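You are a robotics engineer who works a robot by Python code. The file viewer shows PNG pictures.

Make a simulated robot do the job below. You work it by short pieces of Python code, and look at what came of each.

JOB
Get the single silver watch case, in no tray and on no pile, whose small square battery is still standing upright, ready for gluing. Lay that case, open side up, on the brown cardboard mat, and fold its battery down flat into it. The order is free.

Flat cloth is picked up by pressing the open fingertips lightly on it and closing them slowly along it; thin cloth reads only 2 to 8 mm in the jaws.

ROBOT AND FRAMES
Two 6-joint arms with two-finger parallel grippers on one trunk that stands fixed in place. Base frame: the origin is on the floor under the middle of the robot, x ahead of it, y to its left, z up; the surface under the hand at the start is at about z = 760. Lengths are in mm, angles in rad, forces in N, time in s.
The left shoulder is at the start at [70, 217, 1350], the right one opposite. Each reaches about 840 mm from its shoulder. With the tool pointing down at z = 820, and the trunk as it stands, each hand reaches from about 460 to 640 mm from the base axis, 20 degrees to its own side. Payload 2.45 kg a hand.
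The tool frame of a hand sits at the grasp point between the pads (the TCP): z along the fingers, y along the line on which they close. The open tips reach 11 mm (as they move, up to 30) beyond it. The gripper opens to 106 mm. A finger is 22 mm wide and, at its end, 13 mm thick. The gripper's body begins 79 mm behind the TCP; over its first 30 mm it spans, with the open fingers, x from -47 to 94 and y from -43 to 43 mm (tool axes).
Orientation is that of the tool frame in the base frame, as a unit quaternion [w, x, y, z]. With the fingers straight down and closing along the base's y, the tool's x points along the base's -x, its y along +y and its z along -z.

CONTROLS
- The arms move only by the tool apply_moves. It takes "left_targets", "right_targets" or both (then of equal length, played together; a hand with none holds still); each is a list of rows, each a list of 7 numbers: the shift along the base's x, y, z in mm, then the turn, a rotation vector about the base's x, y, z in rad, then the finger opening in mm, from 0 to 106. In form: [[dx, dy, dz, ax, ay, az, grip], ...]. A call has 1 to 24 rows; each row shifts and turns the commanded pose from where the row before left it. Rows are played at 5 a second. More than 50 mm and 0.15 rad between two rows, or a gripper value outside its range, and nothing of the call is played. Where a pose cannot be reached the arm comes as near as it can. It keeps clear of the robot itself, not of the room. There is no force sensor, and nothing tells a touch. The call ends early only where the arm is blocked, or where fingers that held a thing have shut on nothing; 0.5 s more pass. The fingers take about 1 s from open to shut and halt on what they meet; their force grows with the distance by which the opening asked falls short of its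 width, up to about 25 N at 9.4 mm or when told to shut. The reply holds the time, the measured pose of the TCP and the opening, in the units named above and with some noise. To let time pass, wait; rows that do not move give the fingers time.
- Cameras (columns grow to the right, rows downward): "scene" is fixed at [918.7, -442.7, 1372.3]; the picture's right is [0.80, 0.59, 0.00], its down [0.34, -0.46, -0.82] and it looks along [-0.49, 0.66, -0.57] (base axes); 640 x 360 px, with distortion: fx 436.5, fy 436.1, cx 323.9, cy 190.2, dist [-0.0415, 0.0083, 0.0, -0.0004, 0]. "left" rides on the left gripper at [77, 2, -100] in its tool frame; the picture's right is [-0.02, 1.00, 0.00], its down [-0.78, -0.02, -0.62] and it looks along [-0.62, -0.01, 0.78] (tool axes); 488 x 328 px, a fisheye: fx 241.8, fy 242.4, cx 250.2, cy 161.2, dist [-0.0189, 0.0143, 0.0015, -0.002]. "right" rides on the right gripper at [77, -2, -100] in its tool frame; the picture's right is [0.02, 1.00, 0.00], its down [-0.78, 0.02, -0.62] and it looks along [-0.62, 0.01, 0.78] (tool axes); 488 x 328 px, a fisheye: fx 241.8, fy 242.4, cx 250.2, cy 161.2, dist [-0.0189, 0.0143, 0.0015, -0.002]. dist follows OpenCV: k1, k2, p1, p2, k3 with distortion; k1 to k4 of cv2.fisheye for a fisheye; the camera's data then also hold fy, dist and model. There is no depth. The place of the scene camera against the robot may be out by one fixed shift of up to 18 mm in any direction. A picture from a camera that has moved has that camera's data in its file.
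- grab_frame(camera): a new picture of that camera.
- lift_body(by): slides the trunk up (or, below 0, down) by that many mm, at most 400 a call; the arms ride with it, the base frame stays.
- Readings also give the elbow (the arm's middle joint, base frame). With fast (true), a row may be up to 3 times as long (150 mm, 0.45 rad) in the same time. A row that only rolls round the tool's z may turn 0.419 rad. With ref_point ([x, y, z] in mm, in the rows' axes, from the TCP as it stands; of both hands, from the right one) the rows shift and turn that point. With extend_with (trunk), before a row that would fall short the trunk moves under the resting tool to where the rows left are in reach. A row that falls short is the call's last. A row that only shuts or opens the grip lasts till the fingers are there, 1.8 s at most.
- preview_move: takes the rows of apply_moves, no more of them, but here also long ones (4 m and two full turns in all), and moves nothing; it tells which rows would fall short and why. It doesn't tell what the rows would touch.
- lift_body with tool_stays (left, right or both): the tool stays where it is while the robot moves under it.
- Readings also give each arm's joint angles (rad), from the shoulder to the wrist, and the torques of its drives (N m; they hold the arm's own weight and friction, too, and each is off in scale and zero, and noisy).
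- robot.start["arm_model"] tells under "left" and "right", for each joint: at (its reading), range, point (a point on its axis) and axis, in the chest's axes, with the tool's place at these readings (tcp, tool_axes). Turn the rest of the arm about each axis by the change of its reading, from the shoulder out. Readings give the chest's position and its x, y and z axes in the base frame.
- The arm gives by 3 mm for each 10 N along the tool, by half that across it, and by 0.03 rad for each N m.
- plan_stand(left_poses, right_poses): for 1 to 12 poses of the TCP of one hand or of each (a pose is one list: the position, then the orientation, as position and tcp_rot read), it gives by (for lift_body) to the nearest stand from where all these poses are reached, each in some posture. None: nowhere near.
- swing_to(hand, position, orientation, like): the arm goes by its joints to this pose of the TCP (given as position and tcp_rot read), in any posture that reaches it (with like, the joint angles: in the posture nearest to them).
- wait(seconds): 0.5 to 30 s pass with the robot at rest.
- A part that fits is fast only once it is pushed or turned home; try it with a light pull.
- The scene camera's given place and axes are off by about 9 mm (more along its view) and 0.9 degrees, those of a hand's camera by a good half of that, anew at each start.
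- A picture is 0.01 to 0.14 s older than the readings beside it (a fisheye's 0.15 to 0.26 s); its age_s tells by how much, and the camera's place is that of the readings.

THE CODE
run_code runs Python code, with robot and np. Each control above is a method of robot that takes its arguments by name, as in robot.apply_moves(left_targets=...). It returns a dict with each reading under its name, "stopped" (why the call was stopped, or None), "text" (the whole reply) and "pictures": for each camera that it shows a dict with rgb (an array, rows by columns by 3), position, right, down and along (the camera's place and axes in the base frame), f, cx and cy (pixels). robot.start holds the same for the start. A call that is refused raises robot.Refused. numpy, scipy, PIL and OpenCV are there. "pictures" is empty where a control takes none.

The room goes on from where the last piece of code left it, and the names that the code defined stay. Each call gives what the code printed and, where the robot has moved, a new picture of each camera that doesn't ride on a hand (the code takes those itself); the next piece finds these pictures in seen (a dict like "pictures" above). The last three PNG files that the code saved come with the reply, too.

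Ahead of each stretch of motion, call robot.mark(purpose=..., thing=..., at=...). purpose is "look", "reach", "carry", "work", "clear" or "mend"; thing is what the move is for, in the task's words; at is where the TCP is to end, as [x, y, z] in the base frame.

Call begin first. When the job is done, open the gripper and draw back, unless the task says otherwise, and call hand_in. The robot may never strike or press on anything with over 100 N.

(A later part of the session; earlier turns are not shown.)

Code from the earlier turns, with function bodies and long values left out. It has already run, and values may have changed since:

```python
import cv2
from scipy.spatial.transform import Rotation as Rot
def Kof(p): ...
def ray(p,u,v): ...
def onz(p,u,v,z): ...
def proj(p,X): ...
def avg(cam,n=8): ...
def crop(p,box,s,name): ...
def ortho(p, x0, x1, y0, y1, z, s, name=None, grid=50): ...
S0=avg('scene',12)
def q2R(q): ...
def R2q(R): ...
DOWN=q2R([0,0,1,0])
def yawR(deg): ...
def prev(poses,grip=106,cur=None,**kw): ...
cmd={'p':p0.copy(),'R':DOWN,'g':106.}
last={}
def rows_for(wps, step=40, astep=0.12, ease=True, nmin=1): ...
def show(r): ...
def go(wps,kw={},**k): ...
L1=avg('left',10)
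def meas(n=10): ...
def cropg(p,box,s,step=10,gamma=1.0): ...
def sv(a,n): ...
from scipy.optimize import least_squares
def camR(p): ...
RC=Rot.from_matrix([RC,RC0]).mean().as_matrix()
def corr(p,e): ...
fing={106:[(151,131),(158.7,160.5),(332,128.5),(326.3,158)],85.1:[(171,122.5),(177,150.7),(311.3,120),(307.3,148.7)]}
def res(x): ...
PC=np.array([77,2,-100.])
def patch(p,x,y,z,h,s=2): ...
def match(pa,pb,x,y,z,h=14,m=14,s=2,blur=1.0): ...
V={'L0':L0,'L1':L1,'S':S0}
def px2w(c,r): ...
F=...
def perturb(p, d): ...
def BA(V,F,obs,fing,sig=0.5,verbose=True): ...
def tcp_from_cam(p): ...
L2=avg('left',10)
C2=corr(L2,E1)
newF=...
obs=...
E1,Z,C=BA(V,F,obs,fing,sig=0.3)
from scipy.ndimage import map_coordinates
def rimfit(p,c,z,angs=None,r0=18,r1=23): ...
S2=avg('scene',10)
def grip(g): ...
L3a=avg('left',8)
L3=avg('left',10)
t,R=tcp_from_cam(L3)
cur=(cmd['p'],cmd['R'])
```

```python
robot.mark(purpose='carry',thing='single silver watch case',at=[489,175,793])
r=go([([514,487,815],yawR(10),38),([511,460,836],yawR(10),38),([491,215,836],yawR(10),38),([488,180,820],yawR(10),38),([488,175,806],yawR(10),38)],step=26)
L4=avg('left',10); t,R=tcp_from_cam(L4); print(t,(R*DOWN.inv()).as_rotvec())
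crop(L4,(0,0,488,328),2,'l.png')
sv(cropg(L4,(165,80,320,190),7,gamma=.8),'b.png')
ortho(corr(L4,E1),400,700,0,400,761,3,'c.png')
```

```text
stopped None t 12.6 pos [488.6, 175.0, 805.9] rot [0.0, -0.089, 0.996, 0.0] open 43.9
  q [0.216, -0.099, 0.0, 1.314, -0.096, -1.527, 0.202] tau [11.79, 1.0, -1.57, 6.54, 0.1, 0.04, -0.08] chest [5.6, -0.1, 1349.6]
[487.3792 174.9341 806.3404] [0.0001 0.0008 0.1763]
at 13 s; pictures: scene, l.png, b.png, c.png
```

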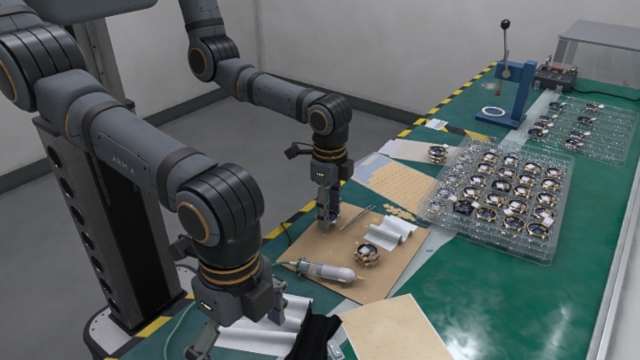

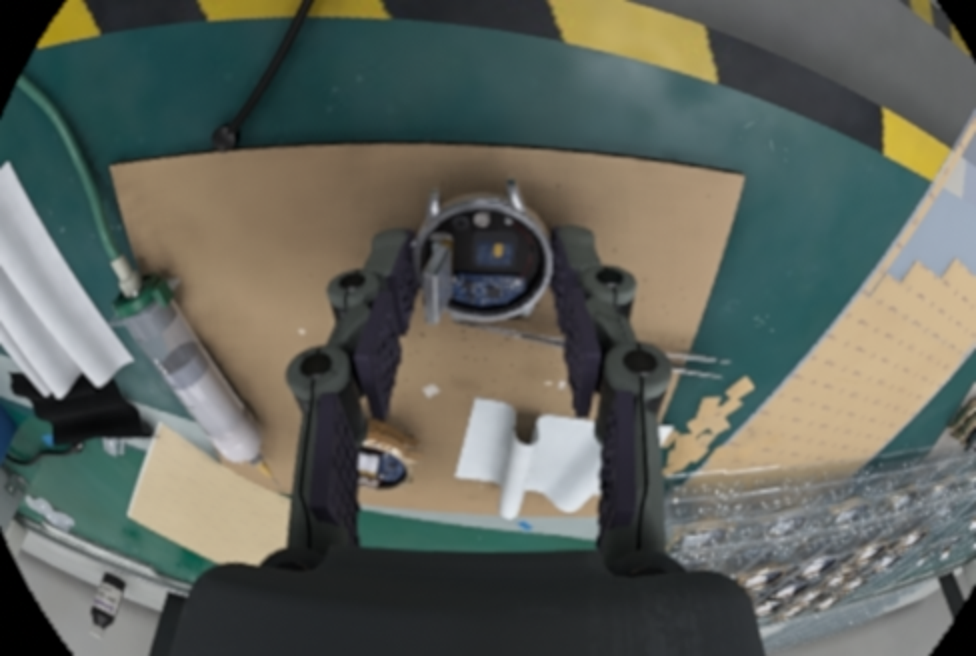

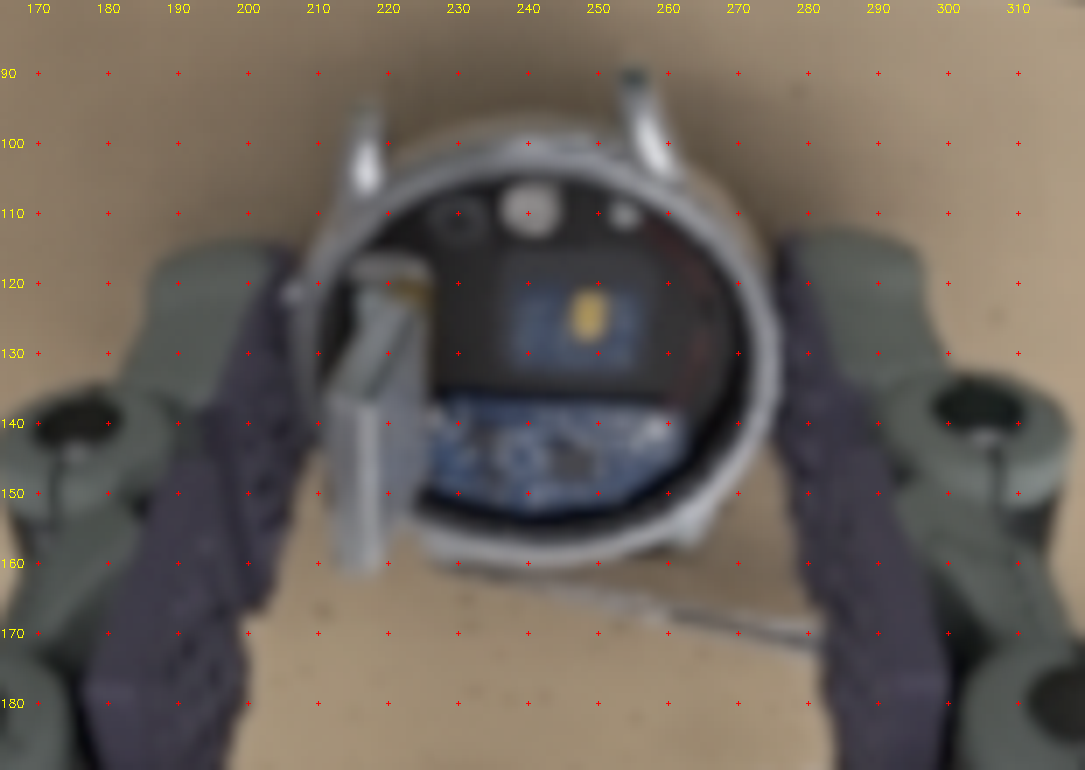

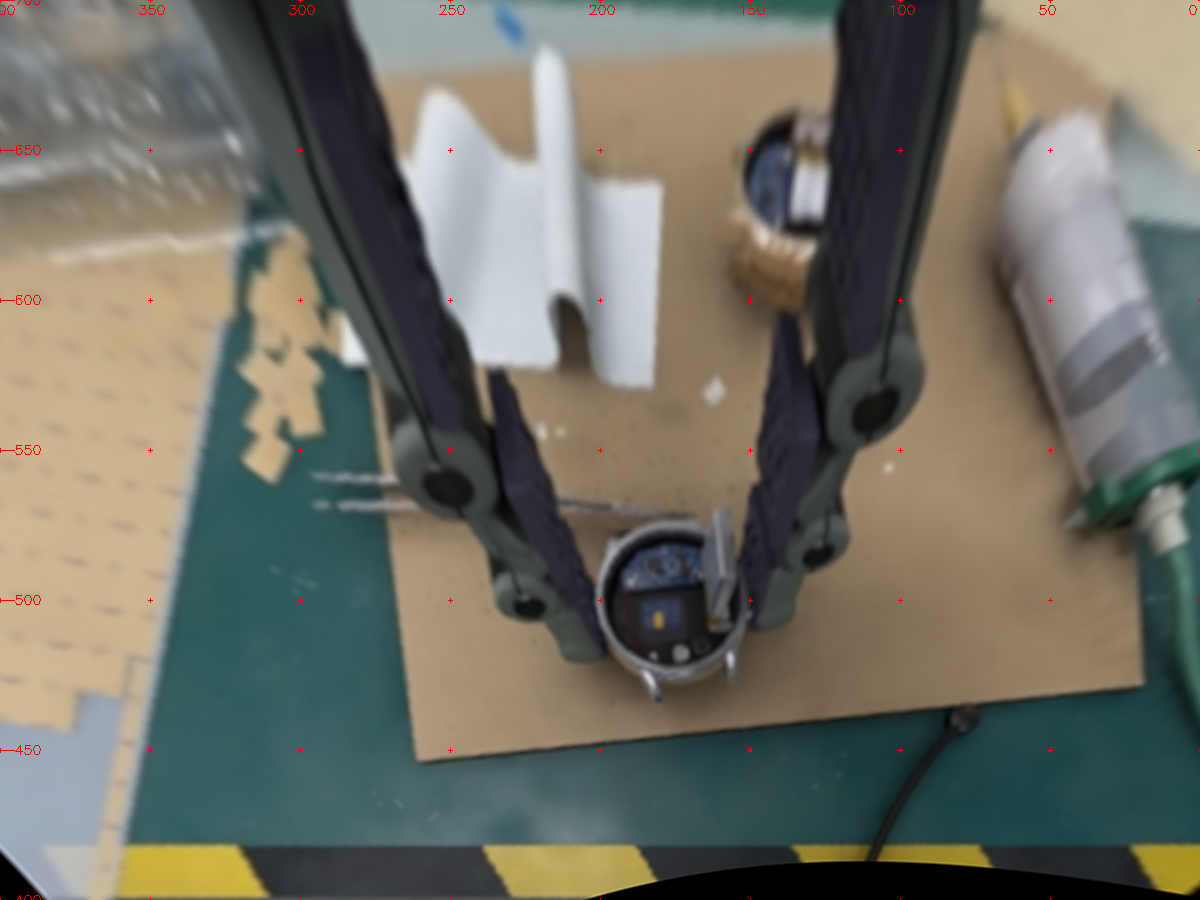

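```python
V['L4']=L4; V['L3']=L3
fing[43.9]=[(206.7,114.8),(210.3,141.8),(275.6,112.8),(274,140.5)]
def addfeat(ref,others,pts,h=10,m=5,blur=.3,thr=.88):
    for xy,k in pts:
        z=Z[k]; o=[]
        for n in others:
            c=C[n] if n in C else corr(V[n],E1)
            X,sc=match(C[ref],c,*xy,z,h=h,m=m,blur=blur,s=3)
            print(n,xy,k,None if X is None else np.round(X[:2]-xy,2),round(sc,2))
            if sc>thr: o.append((n,proj(c,X)[0]))
        if o:
            F.append((np.array(xy,float),k)); i=len(F)-1
            obs.append((i,ref,proj(C[ref],[*xy,z])[0])); obs.extend([(i,n,u) for n,u in o])
addfeat('L1',['L4'],[((548,314),0),((462,380),0),((412,320),0),((412,236),0),((570,162),1),((575,310),0)])
addfeat('L1',['L4'],[((556,217),1),((507,305),0),((417,325),0)],h=7,thr=.8)
addfeat('L2',['L3'],[((480,455),0),((475,410),0),((480,380),0),((500,400),0),((555,315),0),((470,497),0)])
E1,Z,C=BA(V,F,obs,fing,sig=0.3)
# dark side of the mat's edge -> thickness
for n,a,b in [('L1',(480,255),(480,280)),('L1',(500,257),(500,282)),('L4',(462,215),(438,215)),('L4',(470,130),(446,130))]:
    s_=np.linspace(0,1,51); X=np.c_[np.outer(1-s_,a)+np.outer(s_,b),np.full(51,Z[1])]; uv=proj(C[n],X)
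    print(n,ray(C[n],*uv[25])); print(np.round(map_coordinates(V[n]['rgb'][...,1].astype(float),[uv[:,1],uv[:,0]],order=1)).astype(int))
sv(np.hstack([ortho(C[n],430,470,245,285,Z[1],12,grid=10) for n in ['L1','L4']]),'a.png')
```

```text
L4 (548, 314) 0 [-1.26 -0.18] 0.96
L4 (462, 380) 0 [-0.56  0.4 ] 0.94
L4 (412, 320) 0 [-0.23 -0.58] 1.0
L4 (412, 236) 0 [-0.49 -0.33] 0.98
L4 (570, 162) 1 [-1.55  1.78] 0.92
L4 (575, 310) 0 [-1.81 -0.81] 0.93
L4 (556, 217) 1 None 0
L4 (507, 305) 0 [0.72 2.55] 0.64
L4 (417, 325) 0 [-0.29 -0.63] 1.0
L3 (480, 455) 0 [ 0.37 -0.21] 0.98
L3 (475, 410) 0 [ 0.48 -0.43] 0.92
L3 (480, 380) 0 [ 0.51 -0.59] 0.98
L3 (500, 400) 0 [ 0.57 -0.38] 0.96
L3 (555, 315) 0 [ 0.53 -0.86] 0.99
L3 (470, 497) 0 [ 0.36 -0.13] 0.98
E [ 4.4847  0.0476 -3.9296 -0.0065  0.0063 -0.0039] [0.2946 0.3994 1.2149 0.0022 0.0017 0.0017]
Es [13.3173  4.1532 11.8329  0.0067 -0.002  -0.0009]
z [756.9906 760.8125] [1.0901 1.2026] w [10.554  -0.4374] tips {85.1: np.float64(20.46938319333754), 65.9: np.float64(26.183141190194654), 43.9: np.float64(29.64158695096779)}
{'L0': array([ 0.3704,  0.3647,  0.2418,  0.0002, -0.0021,  0.002 ]), 'L1': array([-0.0681, -0.6046, -0.456 , -0.0004,  0.0015,  0.0017]), 'L2': array([-0.1144,  0.0888,  0.1294, -0.0002,  0.0003, -0.0022]), 'L4': array([ 0.0614, -0.0016,  0.4932, -0.0005, -0.0012,  0.    ]), 'L3': array([-0.2582,  0.063 , -0.3681,  0.0005,  0.0005, -0.    ])}
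rms 0.46762879165520416 2.4771114434353576
L1 [ 0.2147 -0.731  -0.6477]
[153 153 153 153 153 154 154 154 154 154 154 155 155 155 155 153 150 147 142 131 119 107  92  77  61  48  44  40  38  41  46  51  56  59  62  65  66
  67  68  69  71  72  73  75  76  77  78  79  79  80  81]
L1 [ 0.28   -0.7155 -0.64  ]
[155 155 156 156 156 156 156 156 156 156 156 157 157 157 157 156 155 153 147 139 130 120 105  90  74  62  52  43  36  39  43  48  53  57  62  66  68
  70  72  74  75  75  76  76  77  77  78  79  79  80  81]
L4 [ 0.2574  0.2934 -0.9207]
[131 131 131 132 133 133 133 134 134 134 134 134 135 135 136 137 137 138 139 135 125  95  70  51  60  68  76  78  80  81  83  85  86  88  89  90  91
  92  92  93  93  94  94  94  95  95  95  95  96  96  96]
L4 [ 0.3075 -0.2317 -0.9229]
[ 97  97  98  98  99  99 100 100 100  99  99  99  99  98  98  98  98  94  83  66  45  35  33  40  44  46  48  49  51  53  54  56  57  58  58  59  60
  61  61  62  63  63  64  64  65  66  66  67  67  67  68]
at 13 s; pictures: a.png
```

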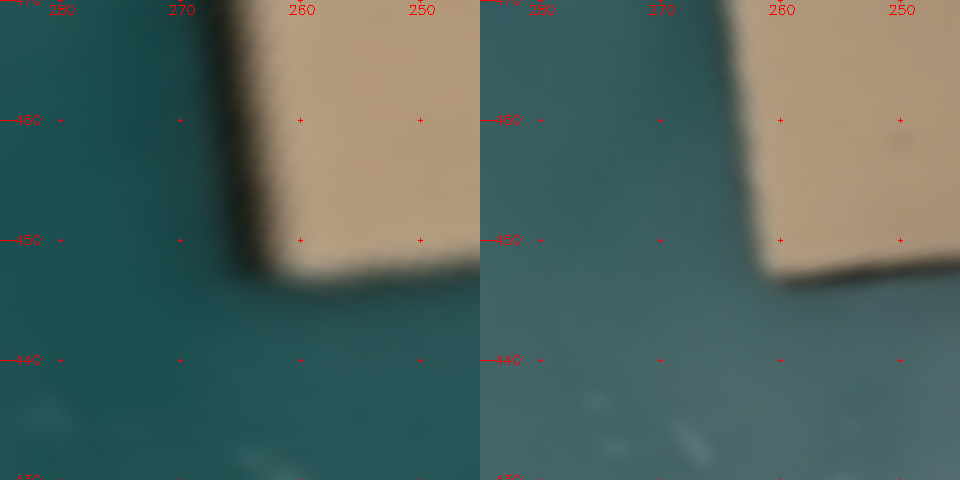

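```python
r=go([([488,175,793.0],yawR(10),38)],step=5)
L5=avg('left',10); t,R=tcp_from_cam(L5); print(t,(R*DOWN.inv()).as_rotvec())
sv(cropg(L5,(165,80,320,190),7,gamma=.8),'b.png')
def shift(pa,pb,box):
    a=cv2.cvtColor(pa['rgb'],cv2.COLOR_RGB2GRAY).astype(np.float32); b=cv2.cvtColor(pb['rgb'],cv2.COLOR_RGB2GRAY).astype(np.float32)
    W=np.array([[1,0,box[0]],[0,1,box[1]]],np.float32)
    cc,W=cv2.findTransformECC(a[box[1]:box[3],box[0]:box[2]],b,W,cv2.MOTION_TRANSLATION,(3,100,1e-6),None,1)
    return cc,W[:,2]-box[:2]
print(shift(L4,L5,(230,106,262,152)),shift(L3,L4,(230,106,262,152)))
ortho(corr(L5,E1),440,560,110,240,761,8,'c.png',grid=10)
```

```text
stopped None t 14.0 pos [488.8, 175.1, 793.6] rot [0.0, -0.089, 0.996, 0.0] open 43.9
  q [0.23, -0.096, 0.0, 1.255, -0.094, -1.482, 0.208] tau [12.62, -0.04, -1.46, 6.08, 0.02, 0.22, -0.03] chest [5.4, -0.1, 1349.7]
[489.1045 174.0097 793.933 ] [-0.0001 -0.0004  0.176 ]
(0.9986125695459966, array([-0.0183,  0.0107])) (0.9645918650917172, array([-0.0938, -0.1133]))
at 14 s; pictures: scene, b.png, c.png
```

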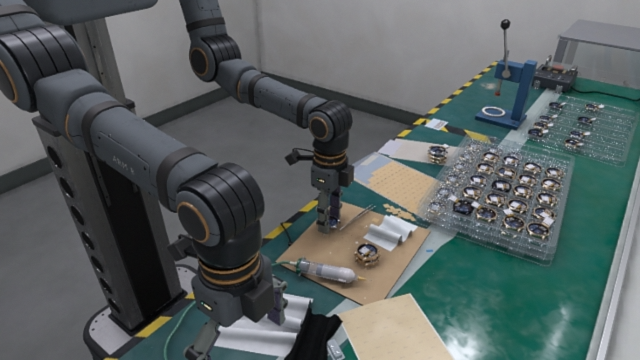

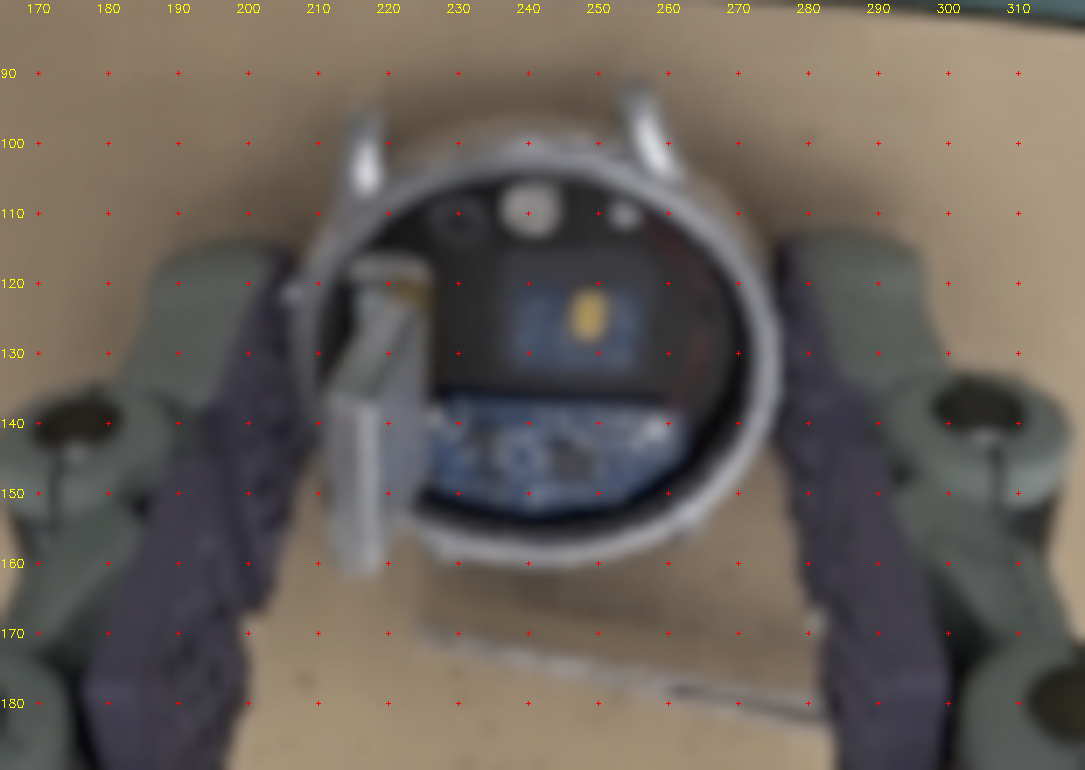

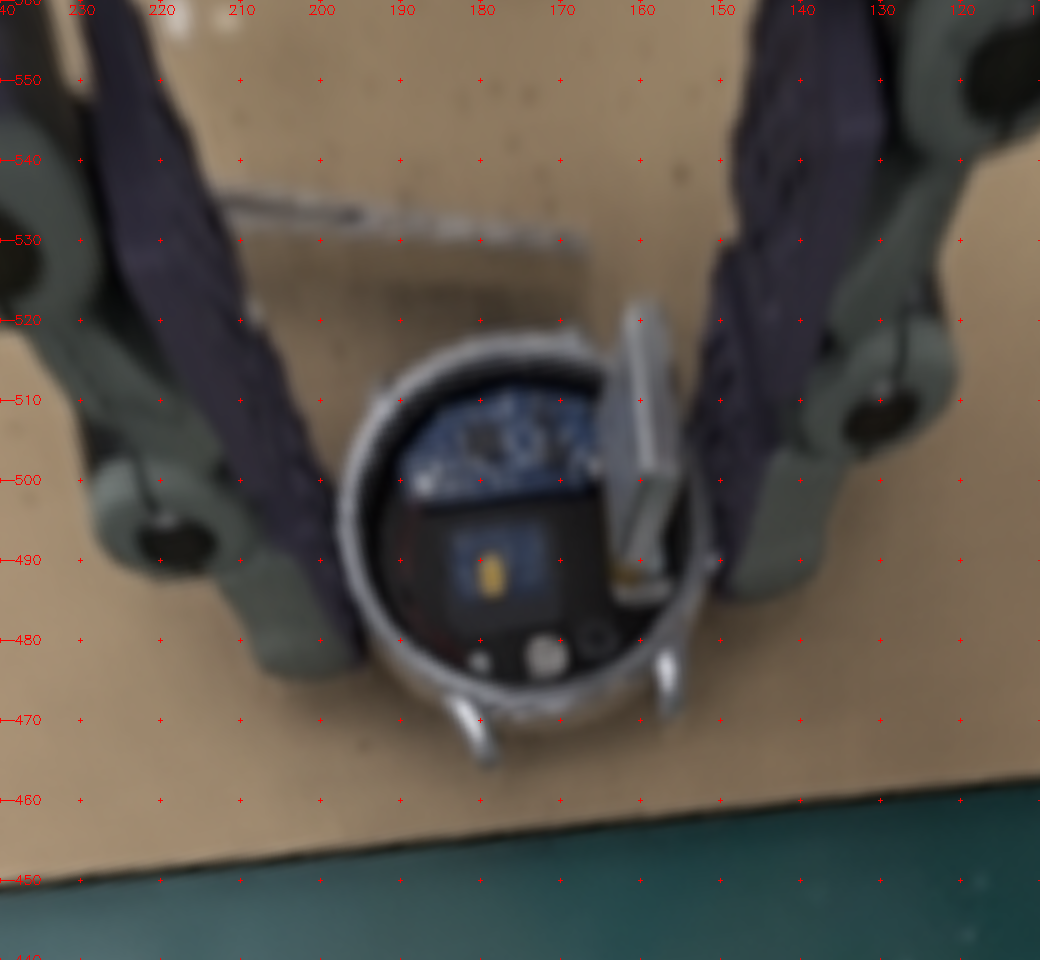

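```python
def tri(o,CC=None):
    CC=CC or C
    s=least_squares(lambda X:np.concatenate([proj(CC[n],X)[0]-u for n,u in o.items()]),onz(CC[list(o)[0]],*list(o.values())[0],770))
    return np.round(s.x,1),np.round(s.fun,1)
def blob(p,u,v,r=5,ch=None):
    a=p['rgb'].astype(float); g=a.mean(2) if ch is None else a[...,0]-a[...,2]
    for _ in range(3):
        ui,vi=int(round(u)),int(round(v)); w=g[vi-r:vi+r+1,ui-r:ui+r+1]; yy,xx=np.mgrid[-r:r+1,-r:r+1]
        w=np.clip(w-(w[r-1:r+2,r-1:r+2].max()+w.min())/2,0,None)*((xx+ui-u)**2+(yy+vi-v)**2<=r*r); u=ui+(w*xx).sum()/w.sum(); v=vi+(w*yy).sum()/w.sum()
    return np.array([u,v])
print('yellow',tri({'L1':blob(L1,265,110.5,ch=1),'L2':blob(L2,250.3,112.5,ch=1),'L3':blob(L3,248.7,124.5,ch=1)}))
print('dot',tri({'L1':blob(L1,266.8,100,2),'L2':blob(L2,255.5,99.5,3),'L3':blob(L3,253.7,110.2,3)}))
print('far top',tri({'L1':(245.3,137.5),'L2':(221,142),'L3':(215.5,161.5)}))
print('near top',tri({'L1':(243.3,120.3),'L2':(221.5,119.8),'L3':(215,136.5)}))
print('far top+S',tri({'L1':(245.3,137.5),'L2':(221,142),'L3':(215.5,161.5),'S':(407.5,160.8)}))
print('near top+S',tri({'L1':(243.3,120.3),'L2':(221.5,119.8),'L3':(215,136.5),'S':(401.6,159.3)}))
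for z in [764,766,768,770]:
    print(z,[np.round(rimfit(C[n],(514,489),z,r0=17,r1=22)[0],2) for n in ['L1','L2','L3']])
sv(cropg(L4,(160,200,220,255),16,gamma=.8),'a.png')
sv(cropg(S0,(350,237,386,272),24,gamma=.8),'b.png')
sv(cropg(L2,(335,155,395,225),14,gamma=.8),'c.png')
```

```text
yellow (array([508.3, 492.5, 768.1]), array([-0.2,  0.3,  0. , -0.2,  0.1, -0. ]))
dot (array([498. , 493.8, 768.8]), array([-0.1,  0.2,  0. , -0.1,  0. , -0. ]))
far top (array([517.2, 476.3, 795.6]), array([-0. ,  0.2,  0.2, -0.1, -0.1, -0. ]))
near top (array([505.1, 474.6, 790.4]), array([-0.5,  0.1,  0.3, -0.1,  0.1,  0. ]))
far top+S (array([520.7, 476.2, 790.9]), array([-0.1,  0.6, -0. ,  0.1,  0.1, -0.6,  0. , -0.3]))
near top+S (array([505.3, 474.6, 790.1]), array([-0.5,  0.1,  0.3, -0.1,  0.1, -0. ,  0.3, -0.1]))
764 [array([516.45, 488.92,  19.52]), array([516.8 , 489.05,  19.92]), array([517.41, 488.96,  20.01])]
766 [array([515.38, 488.78,  19.34]), array([515.71, 488.88,  19.67]), array([516.16, 488.84,  19.7 ])]
768 [array([514.31, 488.7 ,  19.12]), array([514.61, 488.73,  19.4 ]), array([514.9 , 488.7 ,  19.41])]
770 [array([513.24, 488.61,  18.92]), array([513.52, 488.58,  19.14]), array([513.65, 488.58,  19.1 ])]
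at 14 s; pictures: a.png, b.png, c.png
```

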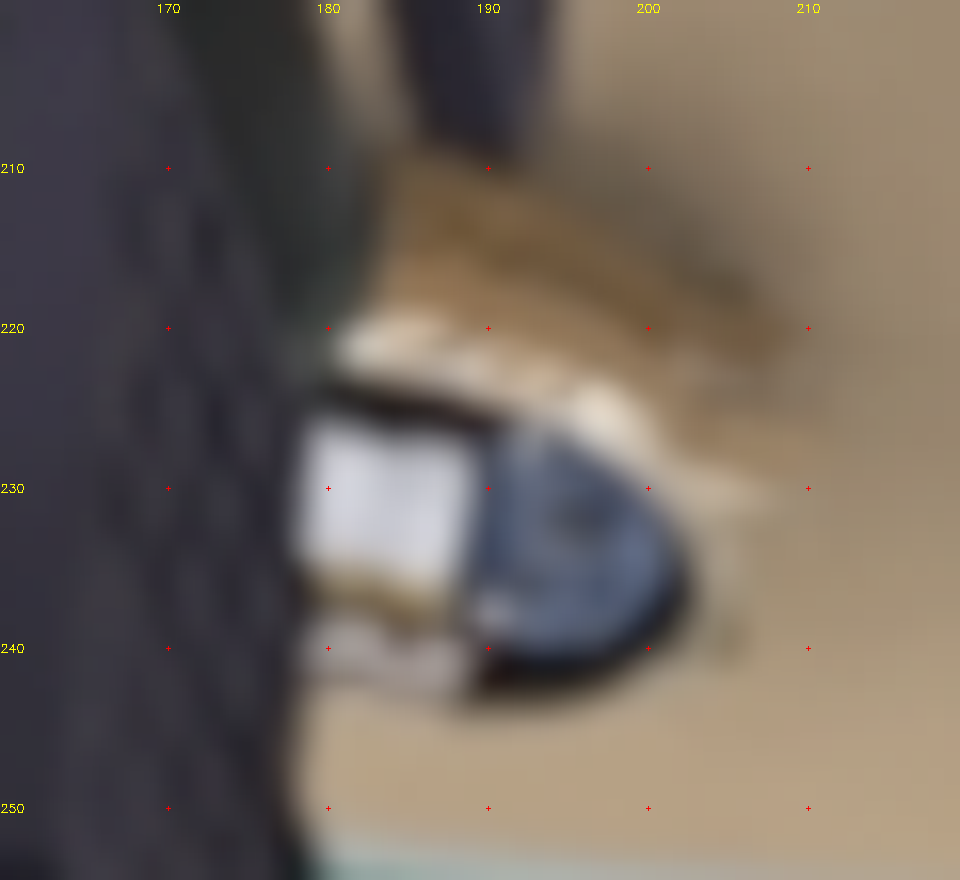

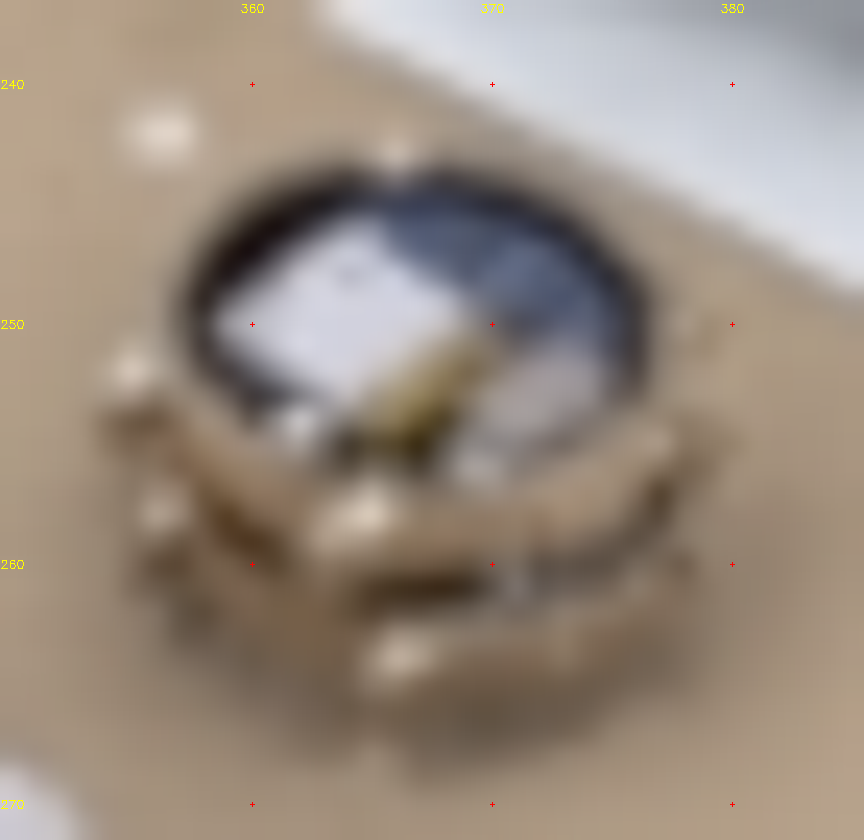

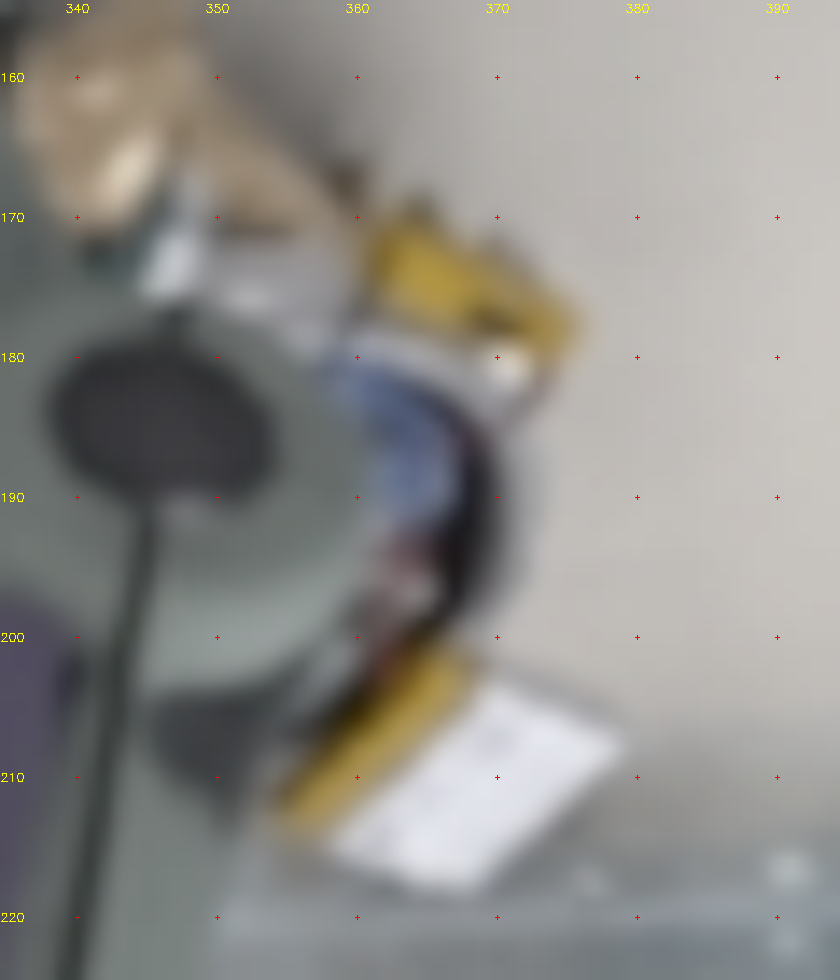

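```python
robot.mark(purpose='clear',thing='single silver watch case',at=[488,175,793])
r=go([([488,175,792.5],yawR(10),42),([488,175,792.5],yawR(10),52)][:1],step=5)
r=grip(52)
L6=avg('left',10); print(tcp_from_cam(L6)[0], shift(L5,L6,(230,106,262,152)))
sv(cropg(L6,(165,80,320,190),7,gamma=.8),'a.png')
O=np.array([488,175,0.]); a_=np.radians(8); Wd=np.array([np.cos(a_),np.sin(a_),0]); Ud=np.array([-np.sin(a_),np.cos(a_),0])
G=52; TIP=28.8
def fp(u,z,w=-2.5): return (O+Wd*w+Ud*(u+G/2)+[0,0,z+TIP-0.5],yawR(8),G)
robot.mark(purpose='reach',thing='upright battery',at=fp(-20,789)[0].tolist())
r=go([fp(-26,778,-1),fp(-24,786),fp(-20,789)],step=7)
L7=avg('left',10); print(cmd['p'],tcp_from_cam(L7)[0])
sv(cropg(L7,(165,70,320,180),7,gamma=.8),'b.png')
S7=avg('scene',10); sv(cropg(S7,(300,190,360,245),16,gamma=.8),'c.png')
```

```text
stopped None t 14.6 pos [488.7, 175.0, 793.6] rot [-0.001, -0.089, 0.996, 0.0] open 43.9
  q [0.23, -0.098, 0.0, 1.255, -0.094, -1.484, 0.208] tau [11.73, 0.63, -1.86, 6.29, 0.01, 0.03, -0.07] chest [5.7, -0.1, 1349.6]
stopped None t 15.4 pos [488.4, 175.1, 792.4] rot [-0.001, -0.089, 0.996, 0.0] open 52.5
  q [0.23, -0.096, 0.0, 1.251, -0.093, -1.482, 0.208] tau [13.19, 1.23, -1.6, 5.57, 0.04, 0.09, -0.08] chest [5.6, -0.1, 1349.6]
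[487.5154 175.7708 793.3319] (0.9618844616362489, array([-0.2867,  0.7727]))
stopped None t 16.8 pos [485.0, 181.1, 817.8] rot [0.0, -0.071, 0.997, -0.001] open 52.5
  q [0.204, -0.091, 0.0, 1.365, -0.087, -1.569, 0.161] tau [12.31, 0.95, -1.48, 6.28, 0.13, 0.0, -0.07] chest [5.5, 0.1, 1349.6]
[484.6893 180.5937 817.3   ] [483.8744 180.9746 818.4179]
at 17 s; pictures: scene, a.png, b.png, c.png
```

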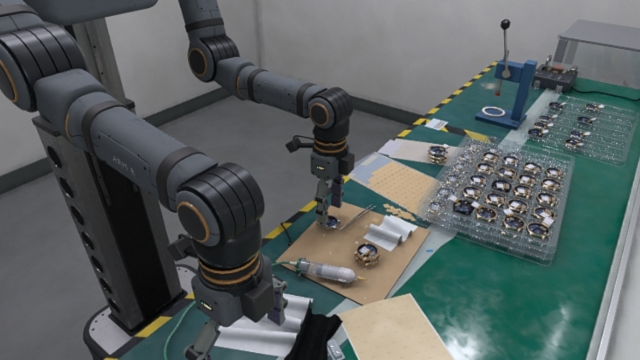

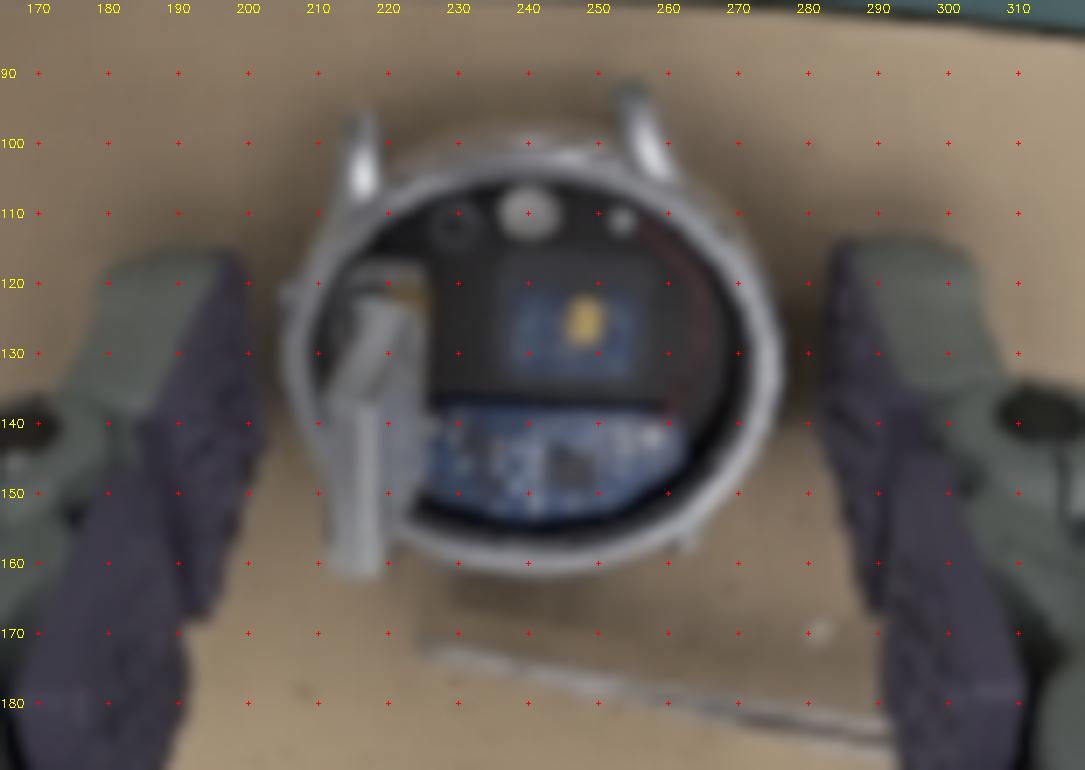

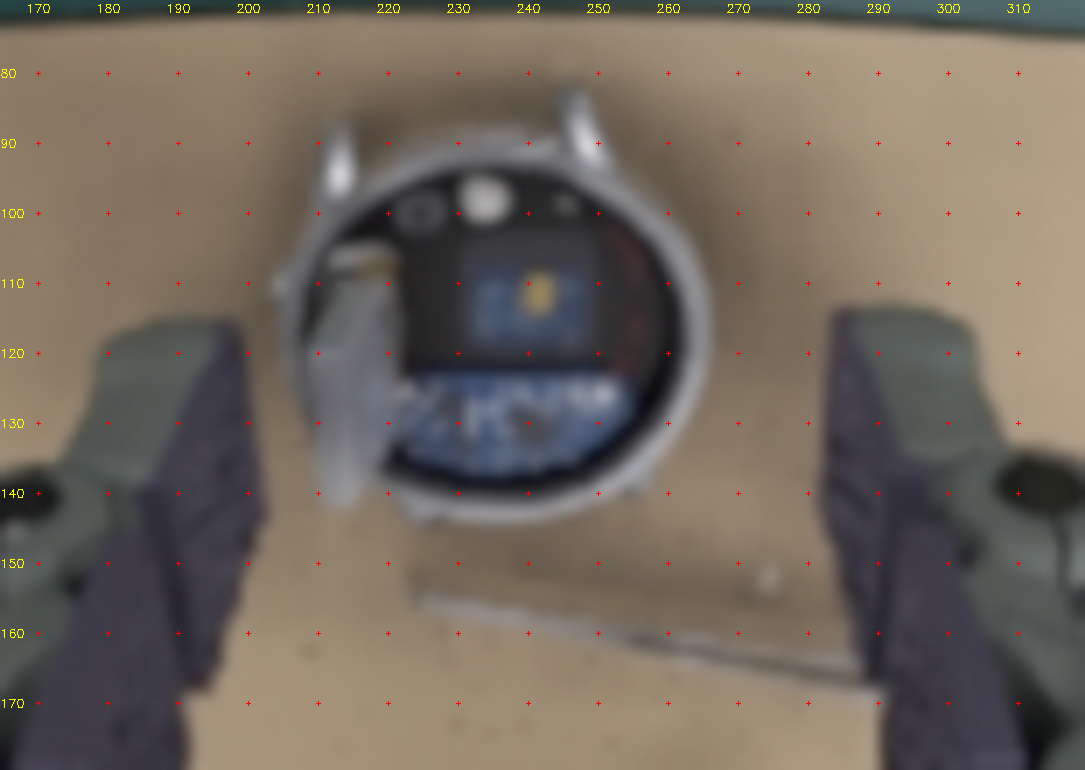

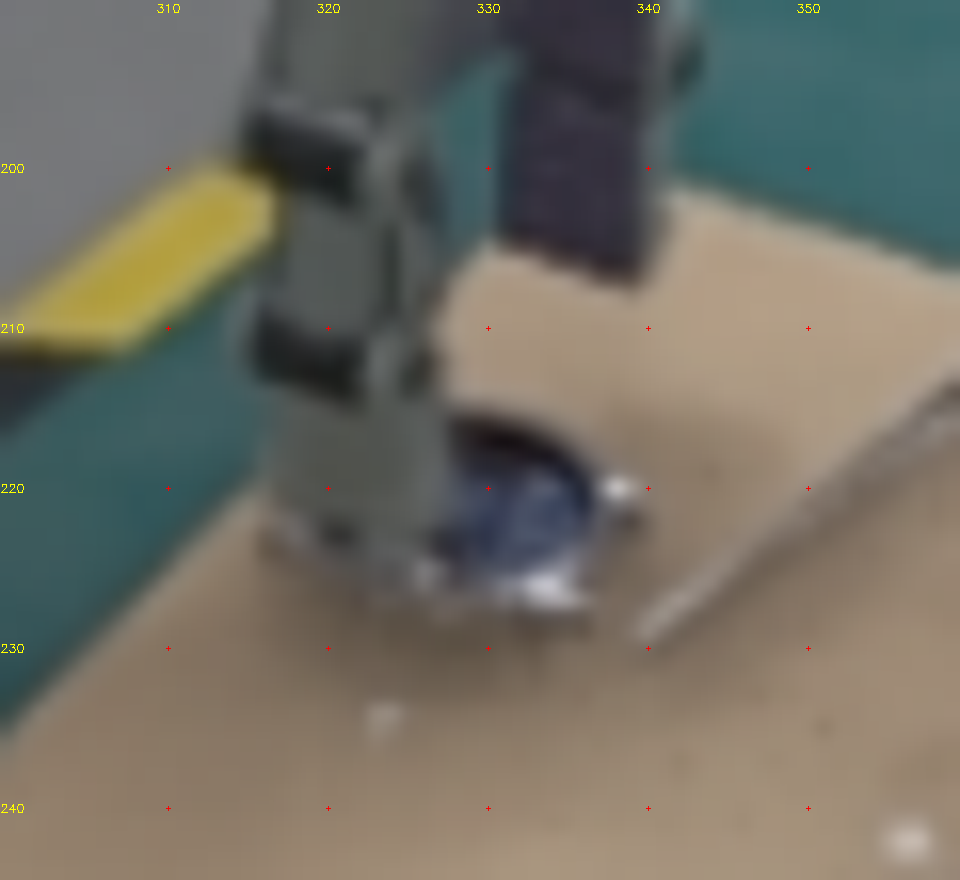

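```python
robot.mark(purpose='work',thing='battery, folded down into the case',at=fp(6,772.5)[0].tolist())
r=go([fp(-14.5,789),fp(-6.3,787.4),fp(0.2,783.8)],step=4)
L8=avg('left',10); print(cmd['p'],tcp_from_cam(L8)[0])
sv(cropg(L8,(150,70,305,180),7,gamma=.8),'b.png')
sv(np.hstack([ortho(corr(p,E1),450,530,135,215,772,8,grid=10) for p in [L7,L8]]),'a.png')
S8=avg('scene',10); sv(cropg(S8,(300,190,360,245),16,gamma=.8),'c.png')
```

```text
stopped None t 18.6 pos [480.1, 201.1, 811.2] rot [0.0, -0.071, 0.997, -0.001] open 52.5
  q [0.194, -0.038, 0.0, 1.365, -0.037, -1.559, 0.15] tau [12.02, 2.03, -1.65, 5.93, 0.09, 0.15, -0.07] chest [5.5, 0.1, 1349.6]
[481.878  200.5971 812.1   ] [480.5866 201.2028 812.4971]
at 19 s; pictures: scene, b.png, a.png, c.png
```

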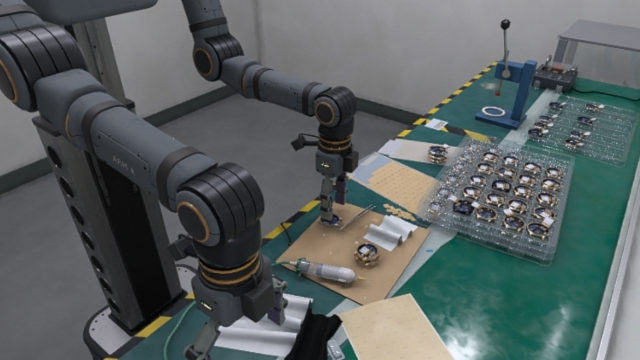

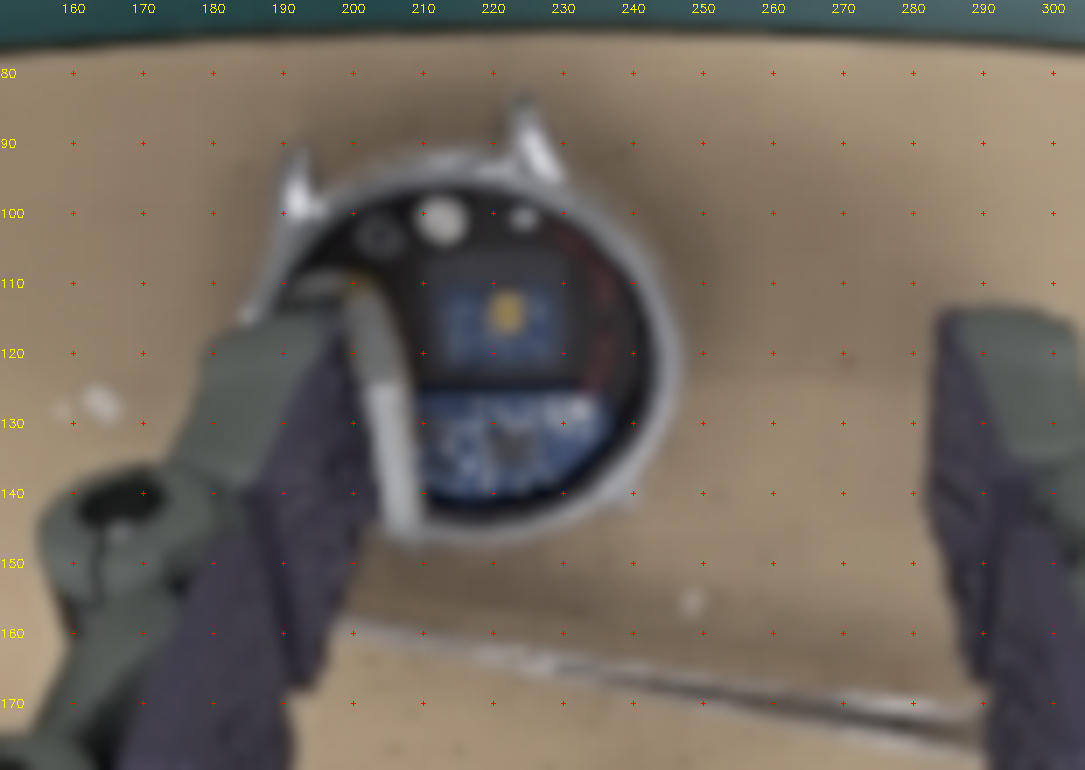

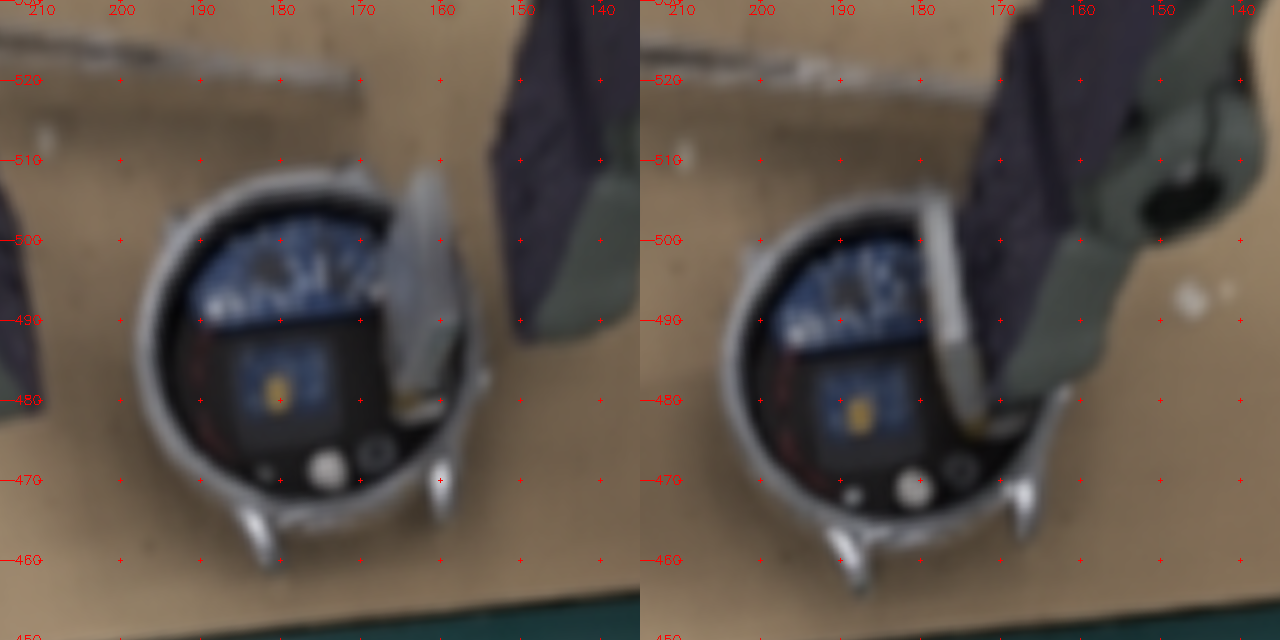

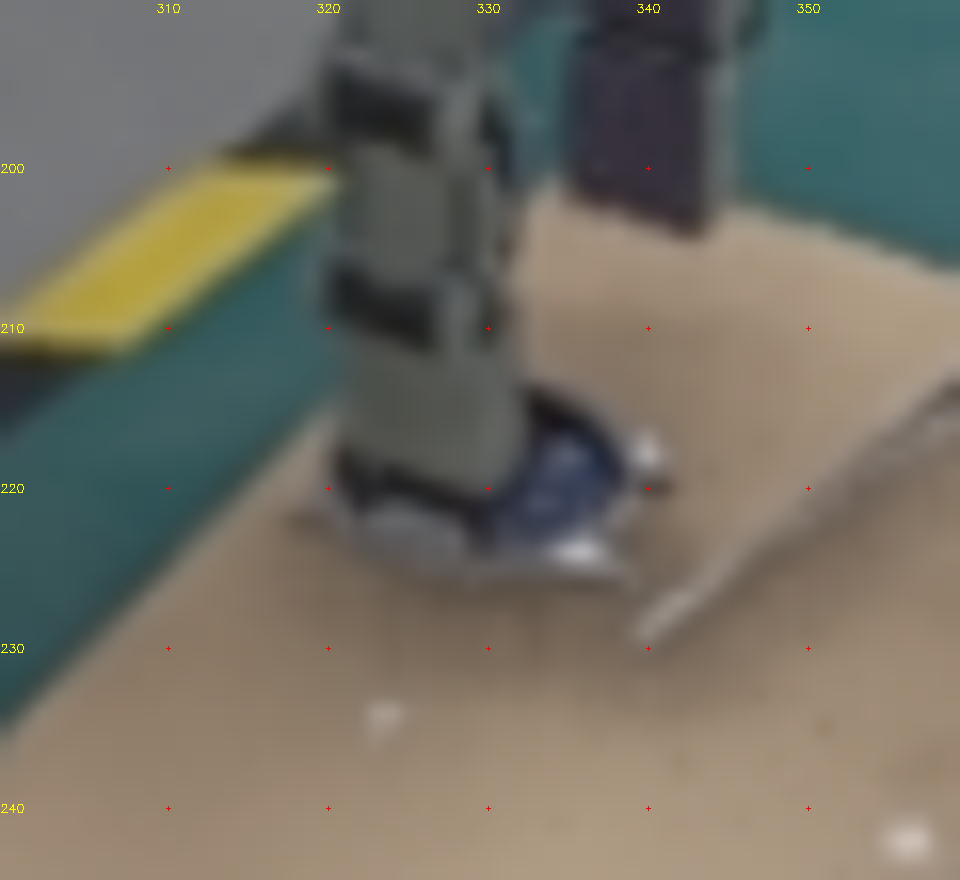

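```python
def caseframe(p,guess,z=772.0,angs=None):
    c,_=rimfit(p,guess,z,angs=angs,r0=17,r1=22); return c
def inplane(p,uv,c,yaw,w):
    a=np.radians(yaw); W=np.array([np.cos(a),np.sin(a),0]); U=np.array([-np.sin(a),np.cos(a),0]); o=np.array([c[0],c[1],0])
    d=ray(p,*uv); P_=np.array(p['position']); t=(w-(P_-o)@W)/(d@W); X=P_+t*d
    return np.round([(X-o)@U,X[2]],1)
c3=caseframe(C['L3'],(514,489),769.3); print(c3)
wn=(np.array([505.2,474.6,0])-[c3[0],c3[1],0])@Wd; print('wn',wn)
print('L3',[inplane(C['L3'],u,c3,8,wn) for u in [(215,136.5),(223,121),(223,119),(219,117.5)]])
for n,p,g,pts in [('L6',L6,(487,175),[(215,137),(222.5,122),(219,118)]),('L7',L7,(487,176),[(211.5,120.5),(218,107.7),(215,106)]),('L8',L8,(484,183),[(204,124.3),(200.7,110),(196,109.5)])]:
    q=corr(p,E1); c=caseframe(q,g,772,angs=np.radians(np.r_[20:230:5])); print(n,c,[inplane(q,u,c,8,wn) for u in pts])
    t,R=tcp_from_cam(p); f=t+R.apply([0,-26.0,28.8])-[c[0],c[1],0]; print('   finger edge w,u,z',f@Wd,f@Ud,f[2])
sv(cropg(L8,(175,85,255,155),14,gamma=.7),'a.png')
```

```text
[514.0876 488.6311  19.2052]
wn -10.753840451956165
L3 [array([-12.7, 790.3]), array([-10. , 774.1]), array([-10.3, 771.7]), array([-12.8, 769.9])]
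L6 [486.7909 175.4332  19.3933] [array([-12.6, 792.6]), array([-10.1, 776.9]), array([-12.7, 772.2])]
   finger edge w,u,z 1.678201936924136 -25.72027715804125 764.5047164224918
L7 [487.0421 176.3134  19.4874] [array([-12.8, 793.3]), array([-10.7, 775.7]), array([-13.1, 772.8])]
   finger edge w,u,z -2.5374165906093973 -20.90893158548732 789.5869615408268
L8 [484.3184 183.3049  19.296 ] [array([ -3.1, 794. ]), array([ -8.4, 774.9]), array([-11.8, 773.9])]
   finger edge w,u,z -1.2264950351556414 -7.74606723736843 783.687239478263
at 19 s; pictures: a.png
```

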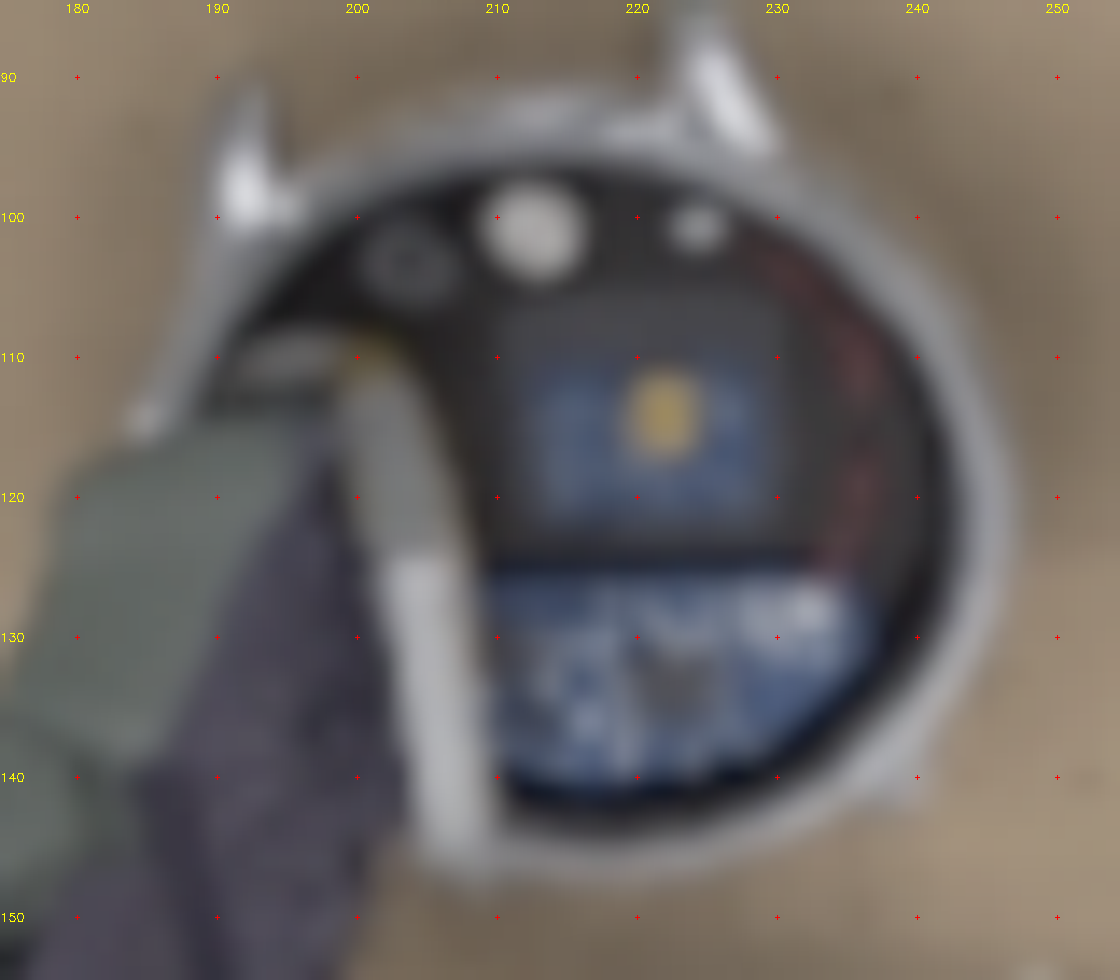

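```python
robot.mark(purpose='work',thing='battery, pressed over from its top edge',at=fp(15,772.5)[0].tolist())
r=go([fp(-0.5,790),fp(0.5,796)],step=5)
L9=avg('left',10); print(cmd['p'],tcp_from_cam(L9)[0])
sv(cropg(L9,(175,80,255,150),14,gamma=.7),'a.png')
q=corr(L9,E1); c9=caseframe(q,(484,183),772,angs=np.radians(np.r_[20:230:5])); print(c9)
t,R=tcp_from_cam(L9); f=t+R.apply([0,-26.0,28.8])-[c9[0],c9[1],0]; print('   finger edge w,u,z',f@Wd,f@Ud,f[2])
```

```text
stopped None t 20.0 pos [481.1, 202.2, 825.6] rot [0.0, -0.071, 0.997, -0.001] open 52.5
  q [0.188, -0.038, 0.0, 1.414, -0.038, -1.6, 0.148] tau [11.31, 1.89, -1.73, 6.44, 0.05, 0.03, -0.08] chest [5.5, -0.0, 1349.7]
[481.8362 200.8942 824.3   ] [481.0149 201.5473 825.6791]
[485.8141 182.51    19.3904]
   finger edge w,u,z -2.144747715690398 -6.441283187025268 796.8442599329159
at 20 s; pictures: scene, a.png
```

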